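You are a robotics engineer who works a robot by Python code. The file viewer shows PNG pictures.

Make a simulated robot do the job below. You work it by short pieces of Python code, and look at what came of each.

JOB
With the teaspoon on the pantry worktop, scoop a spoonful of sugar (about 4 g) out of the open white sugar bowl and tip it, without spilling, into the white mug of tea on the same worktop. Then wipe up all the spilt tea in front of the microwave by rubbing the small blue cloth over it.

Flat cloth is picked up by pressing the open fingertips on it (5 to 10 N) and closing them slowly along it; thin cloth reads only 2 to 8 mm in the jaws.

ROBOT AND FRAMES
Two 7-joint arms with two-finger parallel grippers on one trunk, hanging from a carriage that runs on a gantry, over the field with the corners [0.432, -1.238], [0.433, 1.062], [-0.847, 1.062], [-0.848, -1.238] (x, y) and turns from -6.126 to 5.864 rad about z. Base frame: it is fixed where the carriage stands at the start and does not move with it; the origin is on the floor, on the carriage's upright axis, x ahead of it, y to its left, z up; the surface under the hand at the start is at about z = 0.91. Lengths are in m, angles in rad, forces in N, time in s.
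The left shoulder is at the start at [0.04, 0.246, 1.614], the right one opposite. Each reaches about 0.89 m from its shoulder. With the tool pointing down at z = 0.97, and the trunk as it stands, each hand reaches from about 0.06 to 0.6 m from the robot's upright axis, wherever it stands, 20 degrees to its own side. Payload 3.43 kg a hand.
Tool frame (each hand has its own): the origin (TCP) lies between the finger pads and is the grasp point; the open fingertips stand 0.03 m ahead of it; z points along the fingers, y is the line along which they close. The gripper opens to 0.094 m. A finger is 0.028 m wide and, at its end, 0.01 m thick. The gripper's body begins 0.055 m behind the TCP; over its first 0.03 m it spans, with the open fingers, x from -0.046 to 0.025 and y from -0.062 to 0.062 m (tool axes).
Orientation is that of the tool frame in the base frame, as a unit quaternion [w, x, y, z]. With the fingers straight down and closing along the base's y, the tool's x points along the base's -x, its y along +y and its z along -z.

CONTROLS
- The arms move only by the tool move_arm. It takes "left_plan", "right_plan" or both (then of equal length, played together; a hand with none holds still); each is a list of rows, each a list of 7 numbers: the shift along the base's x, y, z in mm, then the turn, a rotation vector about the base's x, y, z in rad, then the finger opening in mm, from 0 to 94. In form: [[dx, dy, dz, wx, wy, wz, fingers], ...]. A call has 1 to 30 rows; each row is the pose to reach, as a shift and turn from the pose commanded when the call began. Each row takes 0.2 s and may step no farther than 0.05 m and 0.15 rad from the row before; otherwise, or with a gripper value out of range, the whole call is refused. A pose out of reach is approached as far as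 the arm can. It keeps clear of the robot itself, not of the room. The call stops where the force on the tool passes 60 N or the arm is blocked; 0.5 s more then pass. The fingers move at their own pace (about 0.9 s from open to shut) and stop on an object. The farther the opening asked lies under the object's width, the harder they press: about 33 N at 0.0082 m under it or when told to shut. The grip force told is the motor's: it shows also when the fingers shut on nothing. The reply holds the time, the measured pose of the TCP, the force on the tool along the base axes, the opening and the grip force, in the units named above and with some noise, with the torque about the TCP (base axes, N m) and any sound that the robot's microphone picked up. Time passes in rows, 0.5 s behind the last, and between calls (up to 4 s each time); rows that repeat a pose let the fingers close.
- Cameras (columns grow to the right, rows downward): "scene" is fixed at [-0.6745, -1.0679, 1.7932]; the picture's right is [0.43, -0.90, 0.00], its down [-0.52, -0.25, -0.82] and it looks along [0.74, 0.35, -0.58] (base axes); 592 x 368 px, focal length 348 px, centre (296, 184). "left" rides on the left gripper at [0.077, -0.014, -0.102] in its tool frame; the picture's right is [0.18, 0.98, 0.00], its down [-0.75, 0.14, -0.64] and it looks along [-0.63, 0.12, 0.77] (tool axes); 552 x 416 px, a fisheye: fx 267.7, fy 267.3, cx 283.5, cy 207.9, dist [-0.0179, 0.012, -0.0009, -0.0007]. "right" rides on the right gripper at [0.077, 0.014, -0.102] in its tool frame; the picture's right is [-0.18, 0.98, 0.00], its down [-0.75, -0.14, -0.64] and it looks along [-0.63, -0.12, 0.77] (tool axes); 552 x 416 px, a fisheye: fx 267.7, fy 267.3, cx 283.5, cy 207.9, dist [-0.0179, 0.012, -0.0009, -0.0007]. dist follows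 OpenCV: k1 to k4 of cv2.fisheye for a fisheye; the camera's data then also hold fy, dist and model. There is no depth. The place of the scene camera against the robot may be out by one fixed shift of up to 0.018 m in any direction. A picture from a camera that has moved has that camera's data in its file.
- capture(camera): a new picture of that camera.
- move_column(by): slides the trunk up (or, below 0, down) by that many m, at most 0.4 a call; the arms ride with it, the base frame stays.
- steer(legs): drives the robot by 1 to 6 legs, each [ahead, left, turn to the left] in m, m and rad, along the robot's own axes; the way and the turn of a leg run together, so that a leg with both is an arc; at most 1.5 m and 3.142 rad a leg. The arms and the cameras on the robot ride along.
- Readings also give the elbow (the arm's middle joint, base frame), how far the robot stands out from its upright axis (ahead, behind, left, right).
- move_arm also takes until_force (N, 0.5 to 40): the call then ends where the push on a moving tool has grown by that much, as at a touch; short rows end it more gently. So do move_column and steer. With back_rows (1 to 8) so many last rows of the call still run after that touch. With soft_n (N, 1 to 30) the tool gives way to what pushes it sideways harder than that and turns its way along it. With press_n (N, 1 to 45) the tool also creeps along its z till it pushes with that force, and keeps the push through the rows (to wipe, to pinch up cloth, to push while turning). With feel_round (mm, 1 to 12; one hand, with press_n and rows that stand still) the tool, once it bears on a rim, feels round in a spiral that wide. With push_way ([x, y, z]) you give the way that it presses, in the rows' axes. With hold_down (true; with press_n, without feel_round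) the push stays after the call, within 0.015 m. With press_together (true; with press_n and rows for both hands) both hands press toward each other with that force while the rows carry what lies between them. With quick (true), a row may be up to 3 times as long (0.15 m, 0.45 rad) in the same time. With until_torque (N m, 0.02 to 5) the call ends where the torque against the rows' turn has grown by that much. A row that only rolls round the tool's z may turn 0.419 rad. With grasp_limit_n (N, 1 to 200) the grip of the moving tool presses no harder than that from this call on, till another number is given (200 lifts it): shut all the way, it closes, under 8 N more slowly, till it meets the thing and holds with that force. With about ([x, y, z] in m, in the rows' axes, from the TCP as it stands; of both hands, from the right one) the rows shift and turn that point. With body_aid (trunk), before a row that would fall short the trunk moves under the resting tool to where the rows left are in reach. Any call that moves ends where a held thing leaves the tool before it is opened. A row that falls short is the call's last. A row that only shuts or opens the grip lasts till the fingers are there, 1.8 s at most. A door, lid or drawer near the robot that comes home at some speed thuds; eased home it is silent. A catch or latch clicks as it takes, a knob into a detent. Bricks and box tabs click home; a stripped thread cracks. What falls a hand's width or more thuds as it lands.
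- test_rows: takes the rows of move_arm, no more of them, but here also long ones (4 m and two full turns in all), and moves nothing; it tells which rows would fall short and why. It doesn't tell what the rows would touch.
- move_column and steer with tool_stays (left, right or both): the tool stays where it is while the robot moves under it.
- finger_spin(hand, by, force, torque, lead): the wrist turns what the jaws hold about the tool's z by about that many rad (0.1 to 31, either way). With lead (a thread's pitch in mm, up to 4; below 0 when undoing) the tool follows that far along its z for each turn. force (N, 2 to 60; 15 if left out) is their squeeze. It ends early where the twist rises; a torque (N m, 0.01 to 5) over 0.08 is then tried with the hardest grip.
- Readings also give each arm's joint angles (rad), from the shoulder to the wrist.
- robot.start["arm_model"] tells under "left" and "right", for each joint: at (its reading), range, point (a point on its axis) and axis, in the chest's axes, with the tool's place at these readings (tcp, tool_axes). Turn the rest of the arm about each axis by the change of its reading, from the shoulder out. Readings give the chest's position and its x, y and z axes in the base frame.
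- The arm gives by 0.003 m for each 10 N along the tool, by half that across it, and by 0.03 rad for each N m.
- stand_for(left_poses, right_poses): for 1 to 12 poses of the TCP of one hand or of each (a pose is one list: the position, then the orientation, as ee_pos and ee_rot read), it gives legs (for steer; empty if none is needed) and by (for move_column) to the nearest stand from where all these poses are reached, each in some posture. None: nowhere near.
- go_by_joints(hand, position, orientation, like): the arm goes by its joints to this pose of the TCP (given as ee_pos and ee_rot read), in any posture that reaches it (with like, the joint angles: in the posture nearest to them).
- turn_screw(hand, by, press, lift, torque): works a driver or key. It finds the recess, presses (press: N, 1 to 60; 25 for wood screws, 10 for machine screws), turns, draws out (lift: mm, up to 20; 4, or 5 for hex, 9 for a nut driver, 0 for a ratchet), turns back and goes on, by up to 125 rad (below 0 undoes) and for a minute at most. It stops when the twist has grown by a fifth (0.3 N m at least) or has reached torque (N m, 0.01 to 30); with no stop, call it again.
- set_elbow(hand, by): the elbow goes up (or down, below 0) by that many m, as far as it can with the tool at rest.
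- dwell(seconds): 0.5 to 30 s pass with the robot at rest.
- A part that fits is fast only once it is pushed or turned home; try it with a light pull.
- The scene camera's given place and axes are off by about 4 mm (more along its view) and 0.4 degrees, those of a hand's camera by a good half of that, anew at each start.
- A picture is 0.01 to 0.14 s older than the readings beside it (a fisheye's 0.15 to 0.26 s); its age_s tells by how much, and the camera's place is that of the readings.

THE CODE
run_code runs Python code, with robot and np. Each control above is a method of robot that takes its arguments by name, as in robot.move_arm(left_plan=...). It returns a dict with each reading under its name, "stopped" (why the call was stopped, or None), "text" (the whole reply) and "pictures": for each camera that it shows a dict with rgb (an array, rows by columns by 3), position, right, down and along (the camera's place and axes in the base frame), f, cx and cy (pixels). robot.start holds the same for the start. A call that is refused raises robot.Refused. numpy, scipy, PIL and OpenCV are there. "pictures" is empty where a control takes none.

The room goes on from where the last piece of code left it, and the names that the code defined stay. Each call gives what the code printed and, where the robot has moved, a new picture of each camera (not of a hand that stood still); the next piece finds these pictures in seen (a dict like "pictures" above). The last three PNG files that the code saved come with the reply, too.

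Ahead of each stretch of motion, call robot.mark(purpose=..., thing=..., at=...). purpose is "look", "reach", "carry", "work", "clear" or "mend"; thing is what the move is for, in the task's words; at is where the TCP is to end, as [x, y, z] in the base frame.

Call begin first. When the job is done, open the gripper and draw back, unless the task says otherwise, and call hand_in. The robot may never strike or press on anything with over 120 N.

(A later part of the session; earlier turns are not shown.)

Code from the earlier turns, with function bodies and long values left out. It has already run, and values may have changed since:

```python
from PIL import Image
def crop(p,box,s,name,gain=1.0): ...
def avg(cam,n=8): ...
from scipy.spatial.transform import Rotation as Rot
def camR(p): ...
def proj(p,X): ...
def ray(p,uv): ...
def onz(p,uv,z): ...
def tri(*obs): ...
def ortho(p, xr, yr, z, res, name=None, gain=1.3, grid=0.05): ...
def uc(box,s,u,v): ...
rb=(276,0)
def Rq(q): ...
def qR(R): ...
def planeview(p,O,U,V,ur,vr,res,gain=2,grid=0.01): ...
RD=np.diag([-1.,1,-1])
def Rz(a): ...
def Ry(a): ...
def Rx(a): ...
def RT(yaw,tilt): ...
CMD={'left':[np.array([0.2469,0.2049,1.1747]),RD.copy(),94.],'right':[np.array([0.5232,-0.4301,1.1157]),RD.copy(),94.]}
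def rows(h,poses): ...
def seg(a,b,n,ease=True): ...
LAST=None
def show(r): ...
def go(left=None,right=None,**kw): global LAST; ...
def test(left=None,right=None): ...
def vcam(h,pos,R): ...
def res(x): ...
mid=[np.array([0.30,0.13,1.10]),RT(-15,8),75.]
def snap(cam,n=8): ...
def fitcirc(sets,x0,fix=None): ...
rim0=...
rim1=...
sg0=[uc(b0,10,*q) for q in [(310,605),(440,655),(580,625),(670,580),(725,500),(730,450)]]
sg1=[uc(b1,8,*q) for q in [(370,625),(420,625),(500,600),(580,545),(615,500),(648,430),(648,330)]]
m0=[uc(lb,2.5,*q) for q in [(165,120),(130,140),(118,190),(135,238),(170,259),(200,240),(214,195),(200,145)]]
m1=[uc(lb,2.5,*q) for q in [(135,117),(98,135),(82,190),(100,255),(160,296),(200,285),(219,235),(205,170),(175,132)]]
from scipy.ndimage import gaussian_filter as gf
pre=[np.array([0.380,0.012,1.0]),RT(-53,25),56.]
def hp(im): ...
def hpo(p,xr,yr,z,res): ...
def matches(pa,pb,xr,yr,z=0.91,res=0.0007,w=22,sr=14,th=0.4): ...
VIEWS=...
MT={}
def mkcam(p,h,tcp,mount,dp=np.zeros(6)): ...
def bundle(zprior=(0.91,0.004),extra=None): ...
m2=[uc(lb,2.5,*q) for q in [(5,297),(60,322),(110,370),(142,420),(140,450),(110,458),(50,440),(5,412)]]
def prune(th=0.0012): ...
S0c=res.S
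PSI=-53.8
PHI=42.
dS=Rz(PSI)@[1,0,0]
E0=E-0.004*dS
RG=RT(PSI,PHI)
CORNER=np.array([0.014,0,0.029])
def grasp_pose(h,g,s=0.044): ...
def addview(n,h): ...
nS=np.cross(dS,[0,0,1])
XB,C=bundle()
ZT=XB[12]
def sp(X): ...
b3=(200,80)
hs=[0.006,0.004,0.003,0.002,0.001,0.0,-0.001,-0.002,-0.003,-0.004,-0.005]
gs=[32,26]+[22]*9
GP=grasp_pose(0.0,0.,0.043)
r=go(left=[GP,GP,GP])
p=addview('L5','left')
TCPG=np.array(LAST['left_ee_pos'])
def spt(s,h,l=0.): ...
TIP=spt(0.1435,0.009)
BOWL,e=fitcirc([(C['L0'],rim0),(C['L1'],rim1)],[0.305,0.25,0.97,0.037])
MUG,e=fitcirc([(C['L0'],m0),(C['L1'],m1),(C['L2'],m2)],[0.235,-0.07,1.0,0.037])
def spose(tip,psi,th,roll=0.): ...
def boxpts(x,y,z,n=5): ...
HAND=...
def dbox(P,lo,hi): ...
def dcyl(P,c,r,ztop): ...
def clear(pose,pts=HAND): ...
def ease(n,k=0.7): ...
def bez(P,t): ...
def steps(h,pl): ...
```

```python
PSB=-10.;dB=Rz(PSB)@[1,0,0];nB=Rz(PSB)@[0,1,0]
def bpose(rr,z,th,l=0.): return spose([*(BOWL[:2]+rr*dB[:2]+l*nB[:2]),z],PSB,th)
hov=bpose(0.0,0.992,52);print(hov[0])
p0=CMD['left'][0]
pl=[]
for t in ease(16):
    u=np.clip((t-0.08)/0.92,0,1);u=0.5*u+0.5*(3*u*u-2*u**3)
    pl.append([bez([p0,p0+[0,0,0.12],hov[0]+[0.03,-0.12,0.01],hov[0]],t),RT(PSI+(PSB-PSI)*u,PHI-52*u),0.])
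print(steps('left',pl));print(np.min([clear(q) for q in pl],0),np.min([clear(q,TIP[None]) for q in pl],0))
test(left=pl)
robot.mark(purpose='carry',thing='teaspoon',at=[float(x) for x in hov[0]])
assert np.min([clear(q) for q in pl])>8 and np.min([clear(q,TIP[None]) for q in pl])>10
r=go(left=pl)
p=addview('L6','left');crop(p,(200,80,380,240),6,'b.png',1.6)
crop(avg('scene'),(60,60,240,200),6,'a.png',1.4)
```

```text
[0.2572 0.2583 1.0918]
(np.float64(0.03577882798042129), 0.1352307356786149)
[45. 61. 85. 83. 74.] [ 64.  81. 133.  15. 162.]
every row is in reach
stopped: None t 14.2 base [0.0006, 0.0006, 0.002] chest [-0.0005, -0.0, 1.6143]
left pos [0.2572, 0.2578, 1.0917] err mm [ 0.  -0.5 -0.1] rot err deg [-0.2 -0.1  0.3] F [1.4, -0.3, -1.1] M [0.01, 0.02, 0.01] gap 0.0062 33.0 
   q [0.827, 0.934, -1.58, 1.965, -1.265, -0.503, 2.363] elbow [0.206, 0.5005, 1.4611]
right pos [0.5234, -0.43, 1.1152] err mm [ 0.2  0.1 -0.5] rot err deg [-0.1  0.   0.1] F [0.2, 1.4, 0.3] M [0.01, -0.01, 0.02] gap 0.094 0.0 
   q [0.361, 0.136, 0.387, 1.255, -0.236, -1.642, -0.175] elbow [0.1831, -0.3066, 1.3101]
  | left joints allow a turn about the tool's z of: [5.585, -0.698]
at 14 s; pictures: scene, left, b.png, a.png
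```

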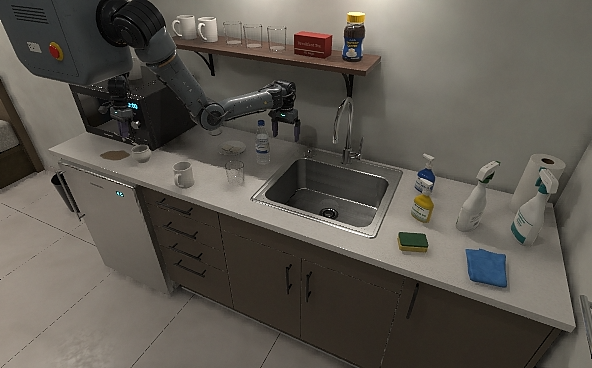

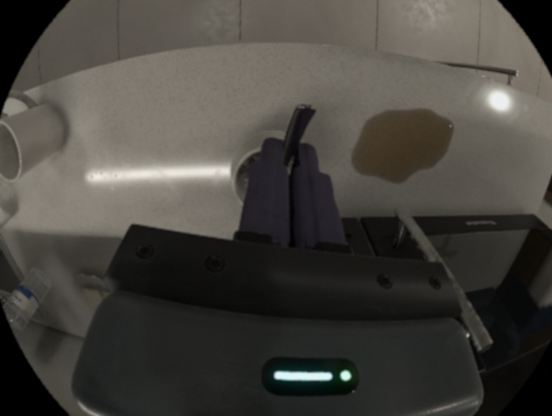

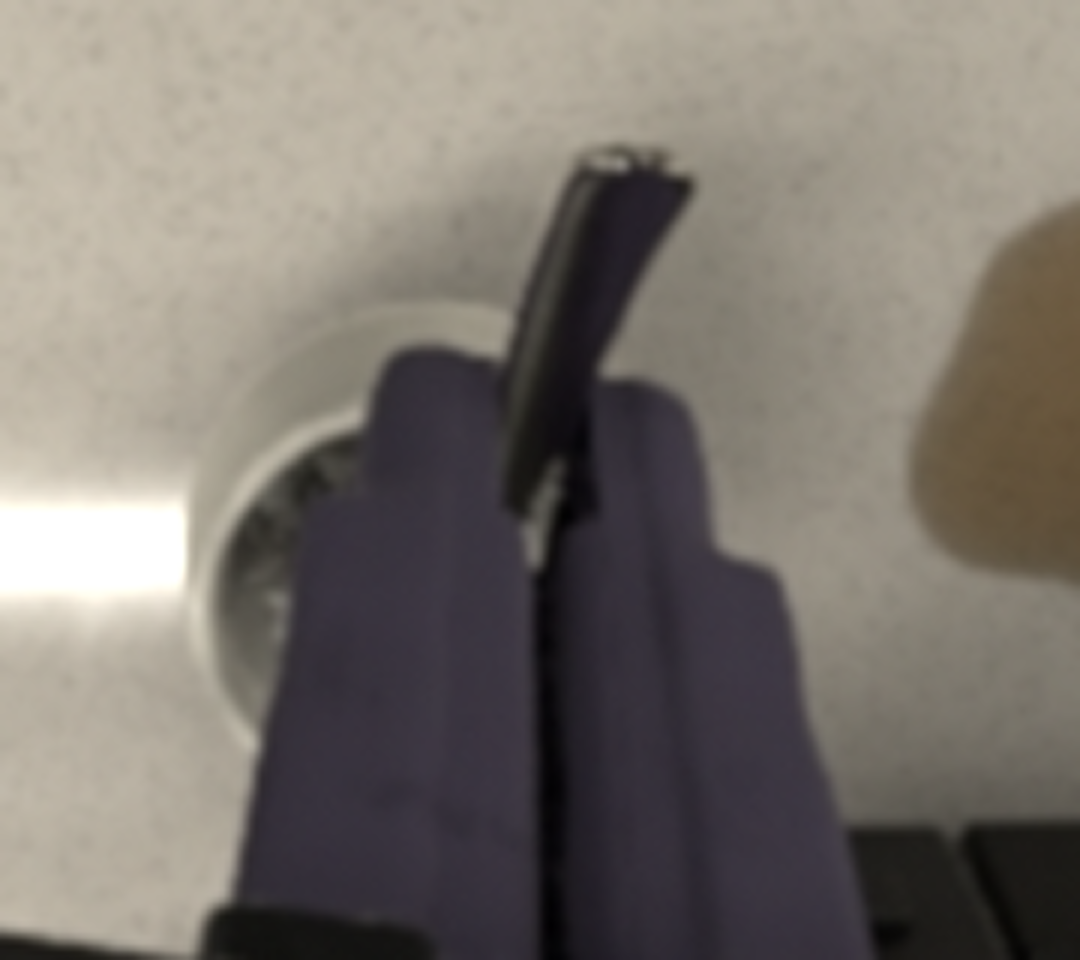

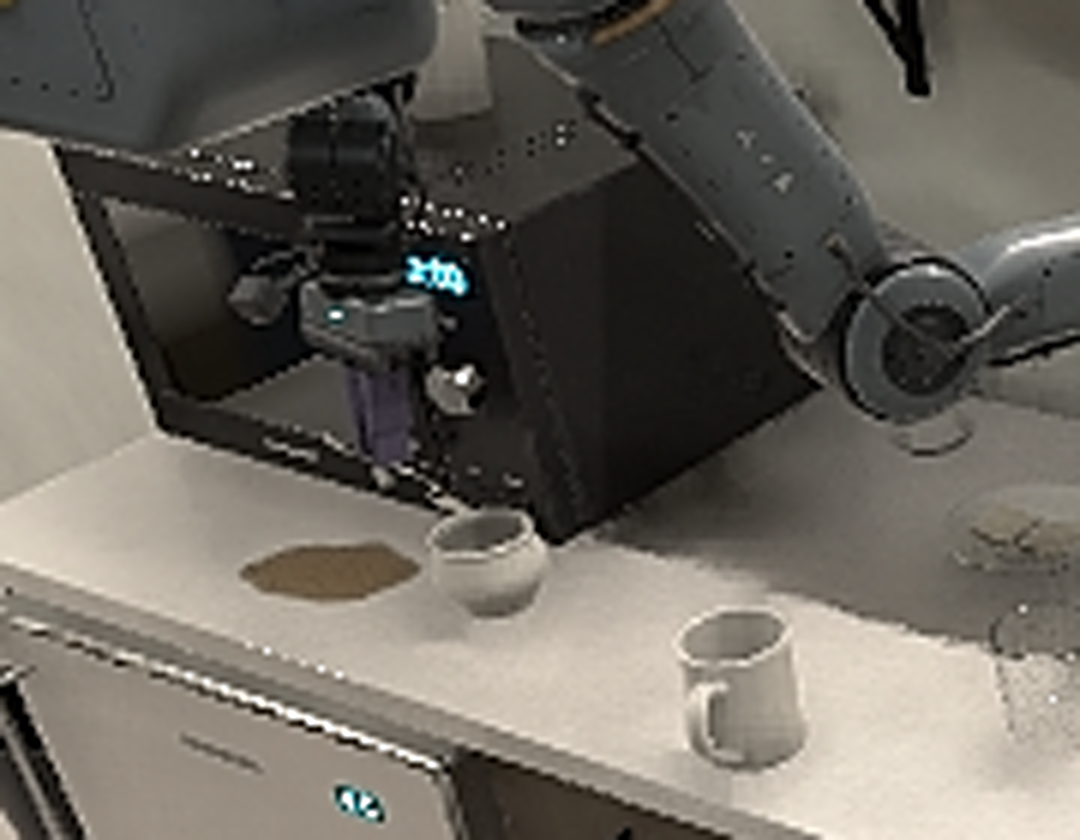

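```python
AM=robot.start['arm_model']
def fk(h,q,chest=(0.0004,0,1.6141)):
    m=AM[h];R=np.eye(3);t=np.array(chest,float);pts=[];axs=[]
    for i in range(7):
        a=np.array(m['axis'][i]);a=a/np.linalg.norm(a);p=np.array(m['point'][i])
        pts.append(R@p+t);axs.append(R@a)
        Ri=Rot.from_rotvec(a*(q[i]-m['at'][i])).as_matrix()
        t=t+R@(p-Ri@p);R=R@Ri
    return R@np.array(m['tcp'])+t,R@np.array(m['tool_axes']).T,np.array(pts),np.array(axs)
def jac(h,q,chest):
    p,R,pts,axs=fk(h,q,chest);return p,R,pts,np.vstack([np.cross(axs,p-pts).T,axs.T*0.3])
def ik(h,pose,q0,chest=(0.0004,0,1.6141),it=60):
    q=np.array(q0,float);rg=np.array(AM[h]['range'])
    for k in range(it):
        p,R,pts,J=jac(h,q,chest);e=np.r_[pose[0]-p,Rot.from_matrix(pose[1]@R.T).as_rotvec()*0.3]
        if np.linalg.norm(e)<1e-5: break
        dq=J.T@np.linalg.solve(J@J.T+1e-5*np.eye(6),e)
        bl=((q<=rg[:,0]+1e-6)&(dq<0))|((q>=rg[:,1]-1e-6)&(dq>0))
        if bl.any(): J2=J*(~bl);dq=J2.T@np.linalg.solve(J2@J2.T+1e-5*np.eye(6),e)
        q=np.clip(q+dq*min(1,0.3/abs(dq).max()),rg[:,0],rg[:,1])
    return q,np.linalg.norm(e),pts,np.linalg.svd(J)[1][-1]
qn=np.array(LAST['left_joint angles']);print(fk('left',qn)[0],fk('left',qn)[2])
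keys=[bpose(0,0.992,52),bpose(-0.002,0.96,58),bpose(-0.002,0.921,60),bpose(0.01,0.921,52),bpose(0.025,0.922,42),bpose(0.034,0.935,33),bpose(0.034,0.955,18),bpose(0.028,0.975,3),bpose(0.022,1.0,0),bpose(0.022,1.03,0)]
keys+=[spose([0.329+(0.258-0.329)*t,0.245+(-0.088-0.245)*t,1.03],-10-35*t,0) for t in (0.25,.5,.75,1)]+[spose([0.245,-0.08,1.03-0.03*t],-45,75*t) for t in (.25,.5,.75,1)]
for name,q,ch in (('now',qn,(0,0,1.614)),('down',[-0.3,0.05,-0.1,2.0,-0.1,-1.8,0.0],(0,0,1.614)),('down back',[-0.3,0.05,-0.1,2.0,-0.1,-1.8,0.0],(-0.15,0,1.614))):
    print(name)
    for k in keys:
        q,e,pts,sv=ik('left',k,q,ch);print(np.round(q,2),round(e,4),np.round(pts[3],2),np.round(pts[4],3),round(sv,3))
r=robot.test_rows(left_plan=rows('left',keys));print({k:v for k,v in r.items() if k!='pictures'})
```

```text
[0.2578 0.2585 1.0919] [[0.0404 0.1732 1.6141]
 [0.0404 0.2462 1.6141]
 [0.0849 0.3279 1.5732]
 [0.2069 0.5    1.4604]
 [0.332  0.2733 1.3419]
 [0.2899 0.2535 1.2791]
 [0.2806 0.2549 1.2249]]
now
[ 0.83  0.93 -1.58  1.96 -1.27 -0.5   2.37] 0.0 [0.21 0.5  1.46] [0.332 0.272 1.342] 0.118
[ 0.83  0.83 -1.59  1.78 -1.3  -0.41  2.31] 0.0 [0.22 0.48 1.44] [0.361 0.263 1.31 ] 0.14
[ 0.79  0.76 -1.61  1.62 -1.25 -0.39  2.22] 0.0 [0.23 0.46 1.43] [0.37  0.262 1.271] 0.142
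[ 0.75  0.83 -1.63  1.72 -1.1  -0.51  2.18] 0.0 [0.21 0.48 1.43] [0.338 0.276 1.271] 0.129
[ 0.69  0.91 -1.66  1.81 -0.83 -0.66  2.05] 0.0 [0.19 0.5  1.43] [0.295 0.295 1.263] 0.104
[ 0.63  0.99 -1.71  1.89 -0.51 -0.77  1.86] 0.0 [0.16 0.51 1.44] [0.247 0.313 1.258] 0.085
[ 0.53  1.04 -1.91  1.92  0.28 -0.8   1.37] 0.0 [0.13 0.52 1.44] [0.146 0.334 1.228] 0.08
[ 0.39  0.95 -2.05  1.79  0.9  -0.63  1.05] 0.0 [0.11 0.51 1.41] [0.06  0.334 1.184] 0.107
[ 0.37  0.97 -2.07  1.84  1.02 -0.6   0.97] 0.0 [0.1  0.51 1.41] [0.041 0.333 1.194] 0.108
[ 0.39  1.03 -2.08  1.95  1.05 -0.62  0.89] 0.0 [0.1  0.52 1.42] [0.039 0.333 1.221] 0.099
[ 0.38  0.91 -2.1   1.96  1.07 -0.63  0.73] 0.0 [0.11 0.5  1.39] [0.033 0.289 1.216] 0.098
[ 0.38  0.78 -2.1   1.95  1.04 -0.67  0.61] 0.0 [0.12 0.47 1.37] [0.033 0.245 1.212] 0.096
[ 0.39  0.65 -2.1   1.92  0.96 -0.72  0.54] 0.0 [0.14 0.43 1.34] [0.042 0.199 1.207] 0.092
[ 0.42  0.51 -2.08  1.87  0.81 -0.77  0.53] 0.0 [0.15 0.39 1.33] [0.059 0.15  1.203] 0.088
[ 0.34  0.55 -1.72  2.03  0.2  -1.19  0.76] 0.0 [0.14 0.4  1.32] [0.116 0.119 1.258] 0.044
[-0.16  0.21 -0.93  1.95 -0.48 -1.61  0.64] 0.0 [0.   0.29 1.28] [0.171 0.06  1.28 ] 0.082
[-0.14 -0.12 -0.77  1.71 -0.48 -1.98  0.47] 0.0 [0.01 0.19 1.28] [ 0.221 -0.01   1.281] 0.152
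[-0.03 -0.13 -0.84  1.5  -0.12 -2.01  0.22] 0.0645 [0.07 0.19 1.28] [ 0.227 -0.043  1.252] 0.157
down
[-0.43  0.    0.04  2.05 -0.09 -1.79 -0.12] 0.0 [-0.07  0.25  1.29] [0.212 0.257 1.275] 0.105
[-0.34  0.02  0.01  1.89 -0.09 -1.83 -0.09] 0.0 [-0.04  0.25  1.28] [0.239 0.255 1.249] 0.124
[-0.29  0.04 -0.01  1.75 -0.09 -1.77 -0.07] 0.0 [-0.03  0.26  1.28] [0.25  0.254 1.217] 0.13
[-0.37  0.02  0.01  1.81 -0.09 -1.61 -0.09] 0.0 [-0.05  0.25  1.29] [0.222 0.258 1.218] 0.105
[-0.46 -0.    0.05  1.85 -0.11 -1.39 -0.12] 0.0 [-0.08  0.25  1.3 ] [0.189 0.261 1.216] 0.079
[-0.55 -0.06  0.11  1.91 -0.16 -1.2  -0.15] 0.0 [-0.11  0.23  1.31] [0.156 0.265 1.217] 0.063
[-0.69 -0.14  0.23  1.92 -0.31 -0.81 -0.17] 0.0 [-0.15  0.2   1.34] [0.095 0.277 1.209] 0.077
[-0.77 -0.15  0.29  1.84 -0.41 -0.39 -0.17] 0.0 [-0.17  0.2   1.35] [0.042 0.291 1.188] 0.125
[-0.82 -0.16  0.31  1.89 -0.45 -0.33 -0.15] 0.0 [-0.19  0.2   1.36] [0.028 0.295 1.201] 0.129
[-0.87 -0.17  0.31  2.   -0.47 -0.39 -0.11] 0.0 [-0.2   0.2   1.37] [0.026 0.296 1.227] 0.119
[-0.92 -0.2   0.19  2.01 -0.45 -0.39 -0.27] 0.0 [-0.21  0.18  1.39] [0.018 0.253 1.227] 0.117
[-0.95 -0.23  0.07  2.   -0.42 -0.42 -0.43] 0.0 [-0.21  0.17  1.4 ] [0.015 0.208 1.226] 0.114
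[-0.95 -0.26 -0.07  1.97 -0.37 -0.47 -0.6 ] 0.0 [-0.21  0.16  1.4 ] [0.018 0.16  1.225] 0.109
[-0.93 -0.3  -0.2   1.9  -0.3  -0.52 -0.78] 0.0 [-0.2   0.14  1.4 ] [0.024 0.107 1.224] 0.105
[-0.94 -0.39 -0.46  2.02  0.43 -0.83 -1.25] 0.0 [-0.19  0.1   1.41] [0.058 0.029 1.294] 0.071
[-0.55 -0.4  -0.73  1.83  1.47 -0.95 -1.75] 0.0088 [-0.1   0.09  1.34] [ 0.137 -0.063  1.329] 0.076
[-0.37 -0.4  -0.74  1.52  1.47 -1.02 -1.58] 0.0963 [-0.05  0.09  1.32] [ 0.158 -0.097  1.277] 0.084
[ 0.4  -0.4  -1.23  0.37  1.47 -2.01 -1.14] 0.0788 [0.15 0.09 1.33] [ 0.25  -0.141  1.195] 0.037
down back
[ 0.02  0.01  0.02  1.65 -0.09 -1.84 -0.11] 0.0 [-0.07  0.25  1.28] [0.212 0.258 1.272] 0.149
[ 0.11  0.02 -0.01  1.46 -0.09 -1.84 -0.09] 0.0 [-0.04  0.25  1.28] [0.239 0.254 1.248] 0.156
[ 0.16  0.03 -0.02  1.29 -0.08 -1.76 -0.08] 0.0 [-0.03  0.26  1.28] [0.25  0.253 1.218] 0.138
[ 0.07  0.03  0.    1.39 -0.09 -1.63 -0.09] 0.0 [-0.06  0.25  1.28] [0.222 0.257 1.216] 0.148
[-0.03  0.01  0.04  1.49 -0.1  -1.45 -0.11] 0.0 [-0.09  0.25  1.27] [0.188 0.262 1.211] 0.122
[-0.13 -0.02  0.08  1.58 -0.13 -1.3  -0.13] 0.0 [-0.12  0.24  1.27] [0.155 0.266 1.21 ] 0.1
[-0.28 -0.09  0.19  1.68 -0.23 -0.98 -0.17] 0.0 [-0.18  0.22  1.28] [0.091 0.276 1.197] 0.084
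[-0.39 -0.13  0.28  1.66 -0.35 -0.6  -0.18] 0.0 [-0.21  0.21  1.29] [0.035 0.289 1.173] 0.11
[-0.44 -0.14  0.3   1.73 -0.4  -0.57 -0.16] 0.0 [-0.23  0.21  1.3 ] [0.02  0.293 1.184] 0.11
[-0.47 -0.15  0.3   1.84 -0.43 -0.64 -0.12] 0.0 [-0.24  0.21  1.3 ] [0.019 0.294 1.208] 0.098
[-0.52 -0.18  0.18  1.86 -0.41 -0.65 -0.23] 0.0 [-0.25  0.19  1.31] [0.012 0.252 1.208] 0.096
[-0.54 -0.2   0.06  1.86 -0.38 -0.67 -0.34] 0.0 [-0.25  0.18  1.31] [0.009 0.208 1.208] 0.094
[-0.53 -0.22 -0.07  1.82 -0.33 -0.69 -0.46] 0.0 [-0.25  0.17  1.31] [0.012 0.161 1.207] 0.093
[-0.5  -0.24 -0.2   1.75 -0.27 -0.73 -0.56] 0.0 [-0.24  0.16  1.31] [0.02  0.111 1.207] 0.093
[-0.36 -0.13 -0.53  1.82  0.35 -1.15 -0.73] 0.0 [-0.2   0.19  1.29] [0.046 0.051 1.261] 0.07
[ 0.07 -0.01 -0.92  1.63  0.82 -1.63 -0.68] 0.0 [-0.07  0.22  1.28] [ 0.105 -0.009  1.279] 0.095
[ 0.34 -0.14 -1.02  1.29  0.79 -1.95 -0.59] 0.0 [0.02 0.17 1.31] [ 0.172 -0.065  1.282] 0.123
[ 0.5  -0.4  -0.7   0.79  0.1  -1.99 -0.11] 0.0024 [0.06 0.09 1.36] [ 0.245 -0.106  1.282] 0.071
{'stopped': None, 'text': "left hand would fall short: row 17, 18 (row 17: the arm would meet the robot's body; short by 0.005 m and 0.052 rad; the last pose is in reach with the trunk moved by -0.1 m; with body_aid the robot looks for a place from which the rows are in reach)", 'left hand would fall short': "row 17, 18 (row 17: the arm would meet the robot's body; short by 0.005 m and 0.052 rad; the last pose is in reach with the trunk moved by -0.1 m; with body_aid the robot looks for a place from which the rows are in reach)"}
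at 14 s; pictures: scene
```

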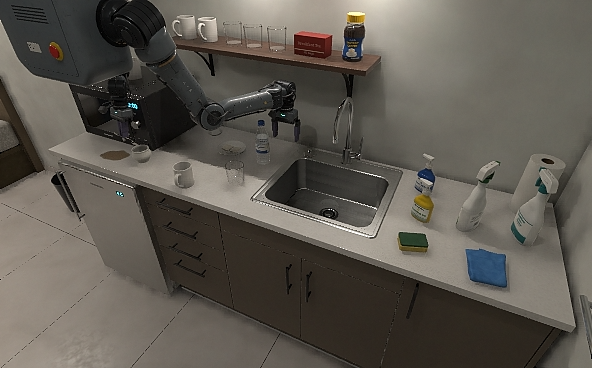

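```python
q=np.array([0.042, 0.031, -0.515, 1.07, -0.344, -0.375, -0.166])
for k in pl:
    q,e,pts,sv=ik('left',k,q);print(np.round(q,2),round(e,4),np.round(pts[3],2),np.round(pts[4],3),round(sv,3))
print('earlier')
q=np.array(AM['left']['at']);a=[np.array([0.2469,0.2049,1.1747]),RD,94.]
for b in (mid,pre,grasp_pose(0.009,38.)):
    for k in seg(a,b,6): q,e,pts,sv=ik('left',k,q)
    print(np.round(q,3));a=b
# self motion from now
def selfmotion(h,pose,q,ch,sgn,n=40,stp=0.15):
    prev=None;out=[]
    for i in range(n):
        p,R,pts,J=jac(h,q,ch);v=np.linalg.svd(J)[2][-1]
        if prev is None:
            if (fk(h,q+0.01*v,ch)[2][3][2]-pts[3][2])*sgn<0: v=-v
        elif v@prev<0: v=-v
        prev=v;q2,e,pts,sv=ik(h,pose,q+stp*v,ch)
        if e>1e-3 or np.linalg.norm(q2-q)<0.02: break
        q=q2;out.append((q,pts,sv))
    return out
for q,pts,sv in selfmotion('left',hov,qn,(0,0,1.614),-1)[::2]: print(np.round(q,2),np.round(pts[3],3),np.round(pts[4],3),round(sv,3))
print('cup on mw',onz(S0c,(134,79),1.195))
```

```text
[ 0.02  0.04 -0.51  1.12 -0.35 -0.41 -0.15] 0.0 [0.08 0.24 1.28] [0.29  0.133 1.126] 0.121
[-0.    0.06 -0.51  1.2  -0.36 -0.45 -0.14] 0.0 [0.07 0.25 1.27] [0.288 0.136 1.136] 0.128
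[-0.04  0.07 -0.5   1.3  -0.35 -0.53 -0.11] 0.0 [0.06 0.26 1.27] [0.283 0.137 1.152] 0.132
[-0.08  0.09 -0.5   1.42 -0.33 -0.64 -0.08] 0.0 [0.04 0.26 1.27] [0.274 0.137 1.17 ] 0.119
[-0.13  0.11 -0.5   1.54 -0.29 -0.78 -0.04] 0.0 [0.02 0.27 1.27] [0.264 0.138 1.19 ] 0.103
[-0.17  0.13 -0.49  1.66 -0.25 -0.92 -0.01] 0.0 [0.01 0.27 1.28] [0.253 0.141 1.211] 0.087
[-0.21  0.15 -0.49  1.77 -0.21 -1.08  0.03] 0.0 [-0.    0.28  1.28] [0.242 0.146 1.23 ] 0.074
[-0.25  0.16 -0.46  1.86 -0.18 -1.23  0.07] 0.0 [-0.02  0.29  1.28] [0.233 0.154 1.247] 0.068
[-0.3   0.15 -0.41  1.93 -0.17 -1.37  0.1 ] 0.0 [-0.03  0.29  1.28] [0.227 0.166 1.26 ] 0.068
[-0.34  0.13 -0.33  1.98 -0.17 -1.49  0.1 ] 0.0 [-0.05  0.28  1.29] [0.221 0.181 1.269] 0.074
[-0.38  0.09 -0.24  2.02 -0.17 -1.59  0.08] 0.0 [-0.06  0.27  1.29] [0.218 0.196 1.274] 0.082
[-0.41  0.06 -0.16  2.04 -0.17 -1.67  0.04] 0.0 [-0.07  0.26  1.29] [0.215 0.212 1.277] 0.09
[-0.42  0.03 -0.08  2.05 -0.16 -1.72  0.  ] 0.0 [-0.07  0.25  1.29] [0.213 0.228 1.278] 0.096
[-0.43  0.01 -0.02  2.05 -0.15 -1.76 -0.04] 0.0 [-0.07  0.25  1.29] [0.212 0.241 1.277] 0.1
[-0.43 -0.01  0.03  2.05 -0.14 -1.78 -0.07] 0.0 [-0.07  0.24  1.29] [0.212 0.252 1.276] 0.103
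[-0.43 -0.01  0.06  2.05 -0.14 -1.79 -0.09] 0.0 [-0.07  0.24  1.29] [0.212 0.259 1.275] 0.105
earlier
[-0.355  0.196 -0.402  2.054 -0.11  -1.515  0.294]
[-0.065  0.104 -0.514  1.48  -0.375 -0.929 -0.041]
[ 0.028  0.039 -0.515  1.118 -0.345 -0.405 -0.152]
[ 0.74  0.93 -1.47  1.96 -1.32 -0.53  2.35] [0.197 0.499 1.449] [0.333 0.274 1.34 ] 0.115
[ 0.58  0.91 -1.25  1.94 -1.42 -0.59  2.31] [0.175 0.496 1.426] [0.335 0.277 1.338] 0.108
cup on mw [0.5711 0.48   1.195 ]
at 14 s; pictures: none, as the robot has not moved
```

```python
def sim(h,pl,q,ch=(0,0,1.614),every=1):
    q=np.array(q)
    for i,k in enumerate(pl):
        q0=q;q,e,pts,sv=ik(h,k,q,ch)
        if i%every==every-1 or i==len(pl)-1: print(i+1,np.round(q,2),round(e,4),np.round(pts[3],2),np.round(pts[4],2),round(sv,3),round(abs(q-q0).max(),2))
    return q
p0=CMD['right'][0]
for OBS,yw in ((np.array([0.39,0.09,1.065]),28),):
    plr=[[bez([p0,p0+[-0.14,0.04,0.04],OBS+[0.0,-0.2,0.08],OBS],t),RT(yw*t,0),94.] for t in ease(18)]
    print(steps('right',plr));sim('right',plr,LAST['right_joint angles'],every=2);test(right=plr)
    FR=boxpts((-0.046,0.025),(-0.064,0.064),(-0.115,0.03))
    print('bottle',min(dcyl(k[0]+FR@k[1].T,[0.553,-0.287],0.035,1.125) for k in plr),'glass',min(dcyl(k[0]+FR@k[1].T,[0.35,-0.27],0.045,1.03) for k in plr))
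q=qn
for k in keys[:10]: q=ik('left',k,q)[0]
for psi,th,ro in ((-10,75,0),(-25,75,0),(10,75,0),(-20,25,-95),(-10,25,-95),(-40,25,-95)):
    d=Rz(psi)@[1,0,0];e=np.array([*(MUG[:2]+0.018*d[:2]),1.03]);s0=np.array([0.329,0.245,1.03])
    k2=[spose(s0+(e-s0)*t,-10+(psi+10)*t,0) for t in (0.25,.5,.75,1)]+[spose(e-[0,0,0.03*t],psi,th*t,ro*t) for t in np.arange(1,9)/8]
    print(psi,th,ro);sim('left',k2,q,every=2);test(left=keys[:10]+k2)
```

```text
(np.float64(0.047612115153389395), 0.03653460135176065)
2 [ 0.29  0.1   0.41  1.38 -0.26 -1.69 -0.19] 0.0 [ 0.16 -0.29  1.3 ] [ 0.42 -0.41  1.3 ] 0.144 0.07
4 [ 0.19  0.03  0.42  1.56 -0.29 -1.75 -0.21] 0.0 [ 0.13 -0.27  1.29] [ 0.39 -0.38  1.31] 0.143 0.09
6 [ 0.08 -0.04  0.36  1.73 -0.31 -1.8  -0.19] 0.0 [ 0.1  -0.24  1.28] [ 0.36 -0.34  1.31] 0.132 0.08
8 [-0.03 -0.08  0.19  1.85 -0.32 -1.81 -0.1 ] 0.0 [ 0.06 -0.22  1.28] [ 0.34 -0.28  1.31] 0.122 0.09
10 [-0.08 -0.07 -0.05  1.86 -0.32 -1.79  0.08] 0.0 [ 0.04 -0.22  1.27] [ 0.33 -0.21  1.3 ] 0.119 0.13
12 [-0.03 -0.05 -0.31  1.76 -0.31 -1.75  0.26] 0.0 [ 0.06 -0.22  1.28] [ 0.33 -0.14  1.29] 0.124 0.13
14 [ 0.07 -0.07 -0.52  1.58 -0.28 -1.68  0.39] 0.0 [ 0.09 -0.21  1.28] [ 0.34 -0.06  1.28] 0.134 0.1
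16 [ 0.16 -0.14 -0.65  1.39 -0.25 -1.6   0.45] 0.0 [ 0.12 -0.18  1.29] [ 0.34 -0.01  1.27] 0.145 0.1
18 [ 0.22 -0.19 -0.71  1.25 -0.23 -1.54  0.48] 0.0 [ 0.14 -0.16  1.3 ] [0.35 0.03 1.26] 0.135 0.06
every row is in reach
bottle 0.025105174235980285 glass 0.070894603076382
-10 75 0
2 [ 0.21  0.56 -2.02  1.85  1.43 -0.81  0.47] 0.0 [0.09 0.4  1.32] [-0.01  0.16  1.2 ] 0.091 0.24
4 [-0.05  0.12 -1.79  1.52  1.47 -0.76  0.22] 0.0 [0.02 0.26 1.27] [-0.05 -0.01  1.2 ] 0.118 0.23
6 [-0.2   0.06 -1.44  1.72  1.45 -0.99 -0.22] 0.0 [-0.03  0.23  1.28] [ 0.01 -0.05  1.27] 0.077 0.28
8 [-0.53 -0.4  -0.84  1.72  1.47 -0.89 -1.  ] 0.0124 [-0.09  0.09  1.34] [ 0.12 -0.1   1.33] 0.09 0.32
10 [ 0.17 -0.01 -1.28  1.62  1.06 -2.01  0.06] 0.0 [0.1  0.21 1.28] [ 0.19 -0.06  1.28] 0.117 1.04
12 [-0.07 -0.37 -0.48  1.39 -0.29 -2.01  0.71] 0.0257 [0.05 0.13 1.3 ] [ 0.28 -0.04  1.26] 0.147 0.29
left hand would fall short: row 18, 19, 20, 21, 22 (row 18: the arm would meet the robot's body; short by 0.019 m and 0.192 rad; another posture of the arm reaches the last pose; with body_aid the robot looks for a place from which the rows are in reach)
-25 75 0
2 [ 0.28  0.66 -2.06  1.9   1.27 -0.76  0.53] 0.0 [0.1  0.43 1.34] [0.01 0.2  1.2 ] 0.092 0.19
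4 [ 0.18  0.29 -2.01  1.7   1.31 -0.85  0.33] 0.0 [0.09 0.32 1.28] [-0.02  0.07  1.19] 0.094 0.18
6 [ 0.22  0.29 -1.84  1.86  1.17 -1.28  0.23] 0.0 [0.1  0.31 1.29] [0.04 0.04 1.24] 0.041 0.22
8 [ 0.13  0.2  -1.49  1.85  0.93 -1.67  0.13] 0.0 [0.09 0.28 1.28] [ 0.11 -0.    1.27] 0.074 0.18
10 [ 0.14  0.   -1.24  1.65  0.83 -2.   -0.02] 0.0 [0.1  0.22 1.28] [ 0.19 -0.05  1.28] 0.132 0.15
12 [-0.07 -0.23 -0.68  1.47 -0.11 -2.01  0.43] 0.0506 [0.06 0.16 1.28] [ 0.25 -0.04  1.26] 0.153 0.1
left hand would fall short: row 20, 21, 22 (row 20: the arm would meet the robot's body; short by 0.016 m and 0.157 rad; another posture of the arm reaches the last pose; with body_aid the robot looks for a place from which the rows are in reach)
10 75 0
2 [-0.08  0.46 -1.65  1.8   1.44 -0.71  0.32] 0.0 [0.01 0.37 1.3 ] [-0.02  0.1   1.2 ] 0.107 0.38
4 [-0.35 -0.18 -1.4   1.26  1.46 -0.46  0.22] 0.0 [-0.07  0.16  1.3 ] [-0.05 -0.12  1.22] 0.112 0.33
6 [-0.41 -0.21 -1.2   1.54  1.46 -0.71 -0.15] 0.0 [-0.08  0.15  1.31] [ 0.02 -0.12  1.29] 0.122 0.2
8 [-0.49 -0.4  -0.89  1.65  1.47 -0.88 -0.56] 0.0193 [-0.09  0.09  1.34] [ 0.11 -0.12  1.32] 0.095 0.14
10 [ 0.19 -0.03 -1.31  1.59  1.31 -2.01  0.2 ] 0.0 [0.11 0.21 1.28] [ 0.18 -0.07  1.28] 0.098 0.93
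12 [-0.09 -0.29 -0.57  1.52  0.26 -2.01  0.56] 0.0073 [0.03 0.12 1.3 ] [ 0.28 -0.01  1.27] 0.156 0.6
left hand would fall short: row 14, 15, 16, 17, 18, 19, 20, 21, 22 (row 14: the arm would meet the robot's body; short by 0.023 m and 0.017 rad; another posture of the arm reaches the last pose; with body_aid the robot looks for a place from which the rows are in reach)
-20 25 -95
2 [ 0.25  0.63 -2.04  1.89  1.32 -0.78  0.51] 0.0 [0.1  0.42 1.33] [0.   0.19 1.2 ] 0.091 0.2
4 [ 0.14  0.23 -1.99  1.63  1.4  -0.86  0.3 ] 0.0 [0.07 0.29 1.28] [-0.03  0.04  1.19] 0.098 0.2
6 [ 0.25  0.49 -1.92  1.85  0.79 -0.75  1.01] 0.0 [0.11 0.38 1.31] [0.04 0.12 1.21] 0.091 0.36
8 [ 0.28  0.64 -1.82  1.86  0.42 -0.41  1.56] 0.0 [0.11 0.42 1.33] [0.08 0.18 1.2 ] 0.124 0.24
10 [ 0.25  0.67 -1.76  1.73  0.35 -0.01  1.94] 0.0 [0.1  0.43 1.34] [0.09 0.2  1.17] 0.145 0.2
12 [ 0.13  0.61 -1.66  1.55  0.43  0.33  2.29] 0.0 [0.07 0.42 1.32] [0.07 0.21 1.13] 0.129 0.17
every row is in reach
-10 25 -95
2 [ 0.21  0.56 -2.02  1.85  1.43 -0.81  0.47] 0.0 [0.09 0.4  1.32] [-0.01  0.16  1.2 ] 0.091 0.24
4 [-0.05  0.12 -1.79  1.52  1.47 -0.76  0.22] 0.0 [0.02 0.26 1.27] [-0.05 -0.01  1.2 ] 0.118 0.23
6 [ 0.05  0.39 -1.77  1.78  0.96 -0.73  0.85] 0.0 [0.05 0.35 1.29] [-0.    0.08  1.21] 0.1 0.34
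8 [ 0.08  0.57 -1.68  1.82  0.57 -0.44  1.44] 0.0 [0.06 0.4  1.31] [0.04 0.14 1.19] 0.124 0.27
10 [ 0.05  0.61 -1.63  1.72  0.47 -0.06  1.86] 0.0 [0.05 0.41 1.32] [0.05 0.18 1.16] 0.145 0.2
12 [-0.05  0.55 -1.54  1.53  0.52  0.3   2.22] 0.0 [0.03 0.4  1.31] [0.03 0.18 1.13] 0.127 0.18
every row is in reach
-40 25 -95
2 [ 0.35  0.76 -2.09  1.94  1.1  -0.69  0.59] 0.0 [0.12 0.46 1.36] [0.02 0.24 1.21] 0.095 0.14
4 [ 0.35  0.47 -2.07  1.84  0.96 -0.8   0.46] 0.0 [0.13 0.37 1.31] [0.03 0.13 1.2 ] 0.089 0.15
6 [ 0.46  0.66 -1.91  1.93  0.28 -0.6   1.16] 0.0 [0.16 0.43 1.35] [0.12 0.18 1.22] 0.1 0.33
8 [ 0.49  0.72 -1.81  1.85 -0.01 -0.22  1.62] 0.0 [0.16 0.45 1.37] [0.17 0.21 1.21] 0.143 0.2
10 [ 0.44  0.71 -1.73  1.69 -0.06  0.18  1.94] 0.0 [0.15 0.44 1.36] [0.19 0.23 1.18] 0.142 0.19
12 [ 0.32  0.67 -1.63  1.52 -0.01  0.5   2.24] 0.0 [0.13 0.43 1.34] [0.18 0.24 1.14] 0.13 0.15
every row is in reach
at 14 s; pictures: scene
```

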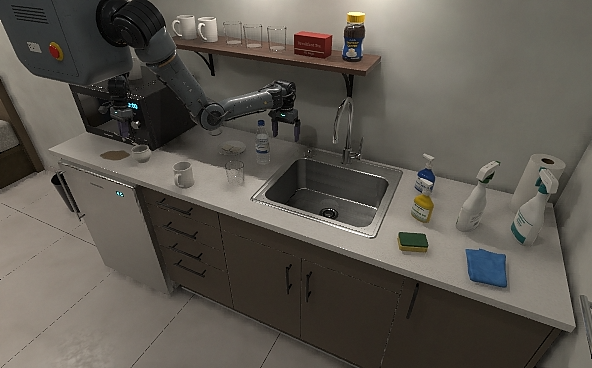

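```python
plr=[[bez([p0,p0+[-0.17,0.0,0.05],OBS+[0.0,-0.2,0.07],OBS],t),RT(yw*t,0),94.] for t in ease(19)]
print(steps('right',plr),'bottle',min(dcyl(k[0]+FR@k[1].T,[0.553,-0.287],0.035,1.125) for k in plr))
robot.mark(purpose='look',thing='teaspoon over the sugar bowl',at=[float(x) for x in OBS])
r=go(right=plr)
p=addview('R1','right');pL=addview('L7','left')
u=proj(p,[0.30,0.25,0.98]).astype(int);bR=(u[0]-80,max(u[1]-80,0));print(bR)
crop(p,(*bR,bR[0]+160,bR[1]+160),7,'a.png',2)
```

```text
(np.float64(0.04774978881701326), 0.03469792926110902) bottle 0.039960935127632755
stopped: None t 20.8 base [0.0006, 0.0006, 0.002] chest [0.0009, -0.0009, 1.6135]
left pos [0.2573, 0.2574, 1.0915] err mm [ 0.1 -0.9 -0.3] rot err deg [-0.2 -0.1  0.2] F [-0.2, 0.1, -0.4] M [0.0, -0.03, -0.01] gap 0.0062 33.0 
   q [0.827, 0.932, -1.58, 1.965, -1.267, -0.503, 2.365] elbow [0.2072, 0.5016, 1.4613]
right pos [0.3914, 0.0894, 1.0652] err mm [ 1.4 -0.6  0.2] rot err deg [-0.3  0.2  0. ] F [0.0, 0.3, 0.0] M [-0.01, 0.03, 0.02] gap 0.094 0.1 
   q [1.021, -0.15, -1.756, 1.012, -1.194, -0.407, 2.22] elbow [0.3194, -0.1643, 1.4351]
  | right joints allow a turn about the tool's z of: [1.745, -3.142]
(np.int64(412), np.int64(24))
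at 21 s; pictures: scene, right, a.png
```

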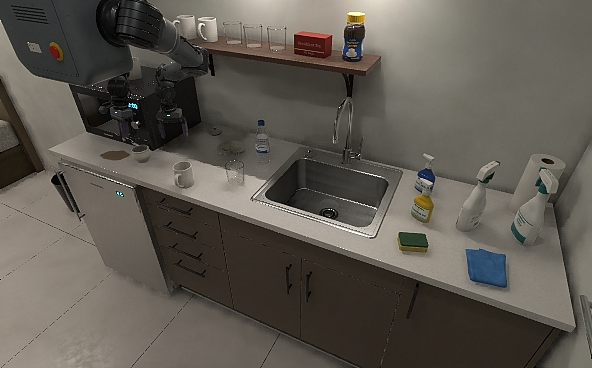

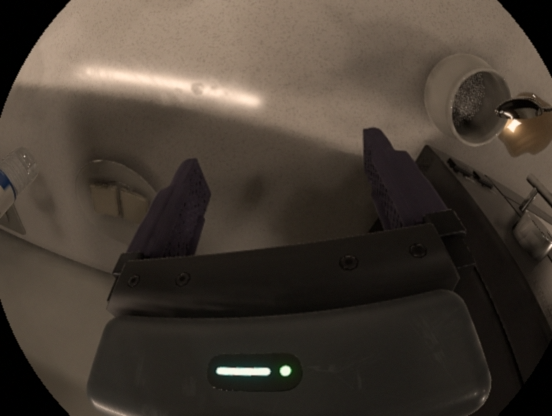

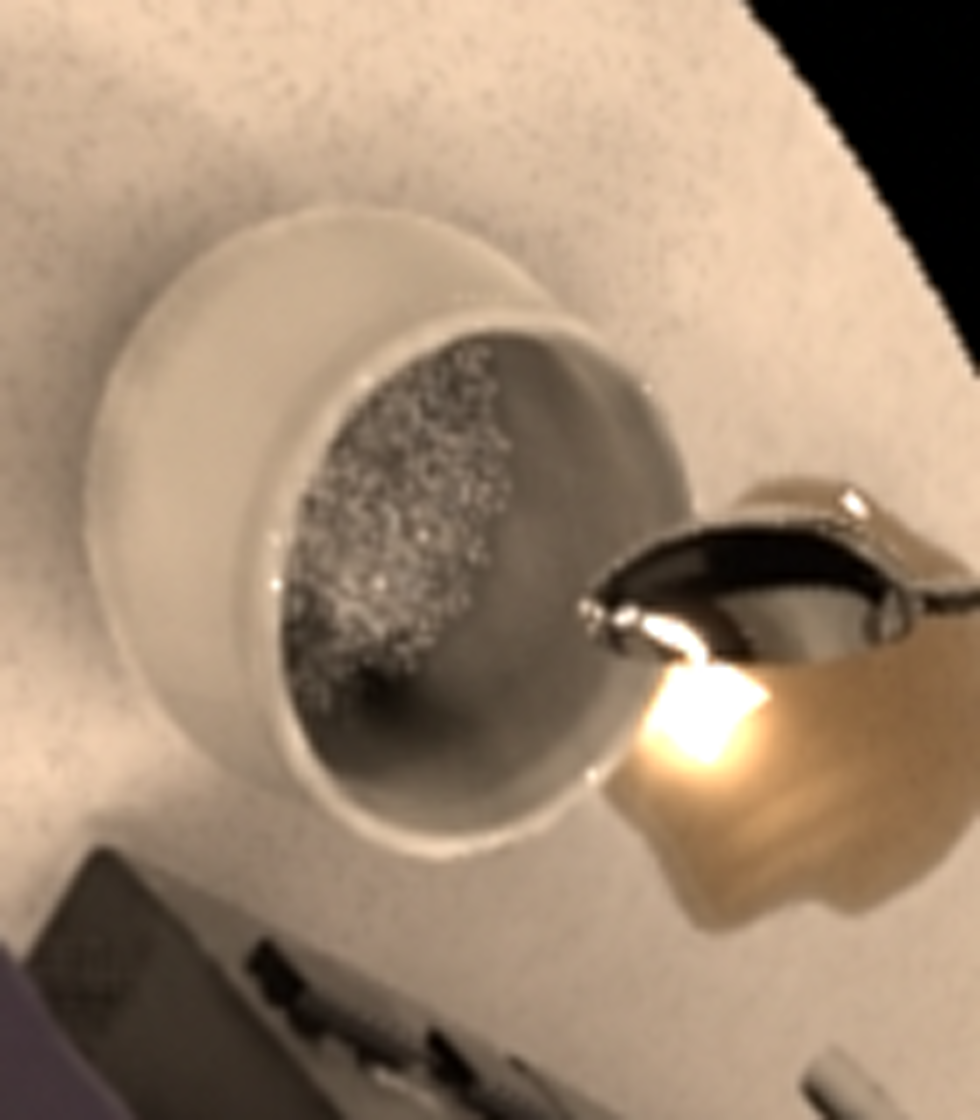

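```python
for k in ('L4','L5','L7'): VIEWS.pop(k)
Ckeep={k:C[k] for k in ('L4','L5','L7')}
for a,b in (('L1','R1'),('L2','R1'),('L6','R1'),('L6','L1'),('L6','L0'),('L0','R1')):
    MT[a,b]=matches(C[a],C[b],(0.15,0.6),(-0.25,0.55),z=ZT);print(a,b,len(MT[a,b]),np.median([q[3] for q in MT[a,b]],0)*1000)
def extra(C,x):
    o=[]
    p=C['L3']
    ys=[]
    for uv in ((322,328),(756,408)):
        d=p['Rt'].T@ray(p,uc(b3,6,*uv));c=p['Rt'].T@(p['position']-p['tcp']);ys.append(c+d*(0.029-c[2])/d[2])
    p=C['R0']
    for uv in ((196.5,158),uc(rb,4,350,516)):
        d=p['Rt'].T@ray(p,uv);c=p['Rt'].T@(p['position']-p['tcp']);ys.append(c+d*(0.029-c[2])/d[2])
    extra.ys=ys
    return [(ys[0][1]+ys[1][1])/2/0.0003,(ys[2][1]+ys[3][1])/2/0.0007,(ys[2][0]+ys[3][0]-ys[0][0]-ys[1][0])/2/0.0007]
XB,C=bundle((0.9105,0.001),extra);prune();XB,C=bundle((0.9105,0.001),extra);print(extra.ys)
rimR=[uc(bR,7,*q) for q in [(500,320),(420,338),(363,381),(300,465),(274,540),(274,640),(300,750),(360,825),(440,847),(520,828),(590,775),(645,700),(690,510),(648,388),(590,337)]]
rimR=[rimR[i] for i in (0,1,2,3,4,5,6,7,8,9,10,11,13,14)]
BOWL,e=fitcirc([(C['L0'],rim0),(C['L1'],rim1),(C['R1'],rimR)],[0.305,0.25,0.97,0.037]);print('rim',BOWL,e)
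MUG,e=fitcirc([(C['L0'],m0),(C['L1'],m1),(C['L2'],m2)],[0.235,-0.07,1.0,0.037]);print('mug',MUG,e)
sgR=[uc(bR,7,*q) for q in [(492,355),(505,430),(505,490),(485,560),(462,610),(420,660),(325,715)]]
print('sugar',fitcirc([(C['L0'],sg0),(C['L1'],sg1),(C['R1'],sgR)],[0.305,0.25,0.93,0.037],BOWL[:2]),fitcirc([(C['R1'],sgR)],[0.305,0.25,0.93,0.037],BOWL[:2]))
def lpose(r=None):
    r=r or LAST;return [np.array(r['left_ee_pos']),Rq(r['left_ee_rot'])]
def spoonview(p,pose,res=0.00015,sr=(0.06,0.16),hr=(-0.04,0.02),gain=2):
    O=pose[0]+pose[1]@spt(0,0);U=pose[1]@RG.T@dS;V=-pose[1]@RG.T@[0,0,1]
    return planeview(p,O,U,V,sr,hr,res,gain)
Image.fromarray(spoonview(C['R1'],lpose(),0.0001)).save('a.png')
def in_spoon(X,pose):
    v=RG@(pose[1].T@(X-pose[0])-spt(0,0));return np.array([v@dS,v@(-nS),v[2]])
print('cam in spoon frame',in_spoon(C['R1']['position'],lpose()))
def sweep(pa,pb,zs):
    c=BOWL[:2]
    for z in zs:
        ims=[];m=True
        for p in (pa,pb):
            im=ortho(p,(c[0]-0.04,c[0]+0.04),(c[1]-0.04,c[1]+0.04),z,0.0005,gain=2,grid=0).astype(float).mean(2)
            xs=np.arange(c[0]+0.04,c[0]-0.04,-0.0005);ys=np.arange(c[1]+0.04,c[1]-0.04,-0.0005);X,Y=np.meshgrid(xs,ys,indexing='ij')
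            t=(BOWL[2]-z)/(p['position'][2]-z)
            m=m&(np.hypot(X+(p['position'][0]-X)*t-c[0],Y+(p['position'][1]-Y)*t-c[1])<0.03)&(np.hypot(X-c[0],Y-c[1])<0.04)
            im=np.log(im+5);ims.append(gf(im,1)-gf(im,4))
        print(round(z,3),round(np.corrcoef(ims[0][m],ims[1][m])[0,1],2),end=' | ')
sweep(C['L1'],C['R1'],np.arange(0.92,0.95,0.0015))
Image.fromarray(np.hstack([ortho(C[k],(0.26,0.37),(0.2,0.32),0.932,0.0002,gain=2.2,grid=0.02) for k in ('L1','R1')])).save('b.png')
```

```text
L1 R1 100 [ 1.1414 -2.0132  0.    ]
L2 R1 57 [ 0.4383 -2.1558  0.    ]
L6 R1 78 [ 0.8911 -0.5047  0.    ]
L6 L1 153 [-0.3595 -0.0497  0.    ]
L6 L0 218 [-0.443   0.0417  0.    ]
L0 R1 80 [ 1.2102 -0.1215  0.    ]
cost 829.2267995241968 860 mountL [-3.4177 -0.7114 -0.1     2.3087  0.2674 -2.3261] mountR [-0.6021  1.9852 -1.9582 -0.3301  1.1169 -0.5845] z 0.9114800165256036 sd [0.8402 0.361  0.8105 1.1703 1.0314 1.7753 0.9338 0.7228 0.9307 1.5535 1.8418 2.1155 1.0362]
[[-0.082  -0.6667 -0.7098 -0.238   0.318   1.2648]
 [ 0.8704  0.3429 -0.0274  4.8322 -0.7593  3.1978]
 [-0.1174 -0.4736 -0.001  -1.0982 -1.109  -1.7193]
 [ 0.     -0.      0.     -0.      0.     -0.    ]
 [-0.2451  1.1369  0.0487 -0.0254  0.0615 -2.014 ]
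 [ 0.6272 -0.237   0.3061 -0.3543  3.7819  0.3463]
 [-0.7119  0.2416 -0.0477 -0.1296  0.3499 -0.0505]]
cost 239.61823079409845 852 mountL [-2.8271 -0.5582  0.0223  2.6155 -0.1138 -2.0273] mountR [-0.4219  1.9694 -2.0216  0.0729  1.2226 -0.3215] z 0.9106013138250546 sd [0.7653 0.3376 0.6619 1.1415 0.9715 1.6791 0.8555 0.6692 0.8044 1.5463 1.8142 2.0303 0.7846]
[[-0.1642 -0.481  -0.2542 -0.2888  0.1976  1.3361]
 [ 0.9421  0.215   0.2734  4.7819 -0.6528  3.0349]
 [-0.0225 -1.0665  0.0169 -0.8641 -0.9919 -1.6436]
 [-0.      0.     -0.     -0.      0.      0.    ]
 [-0.1415  0.5159 -0.1309  0.1561  0.1883 -1.9107]
 [ 0.3132  0.0403  0.1056 -0.4066  1.3626  0.2333]
 [-0.6333  0.2217 -0.0321 -0.1845  0.3115 -0.0823]]
[array([ 0.0137, -0.02  ,  0.029 ]), array([0.0132, 0.0199, 0.029 ]), array([ 0.014 , -0.0475,  0.029 ]), array([0.015 , 0.0487, 0.029 ])]
rim [0.3074 0.2494 0.9753 0.0371] 0.43
mug [ 0.2397 -0.0733  1.0048  0.0373] 1.17
sugar (array([0.3073, 0.2494, 0.9336, 0.0346]), np.float64(1.16)) (array([0.3074, 0.2494, 0.9266, 0.0407]), np.float64(0.2))
cam in spoon frame [ 0.028  -0.1765  0.1487]
0.92 -0.09 | 0.922 -0.09 | 0.923 -0.06 | 0.924 -0.05 | 0.926 -0.05 | 0.927 0.01 | 0.929 0.13 | 0.93 0.26 | 0.932 0.34 | 0.933 0.34 | 0.935 0.29 | 0.936 0.23 | 0.938 0.2 | 0.939 0.18 | 0.941 0.14 | 0.942 0.07 | 0.944 -0.01 | 0.945 -0.06 | 0.947 -0.07 | 0.948 -0.05 |
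at 21 s; pictures: a.png, b.png
```

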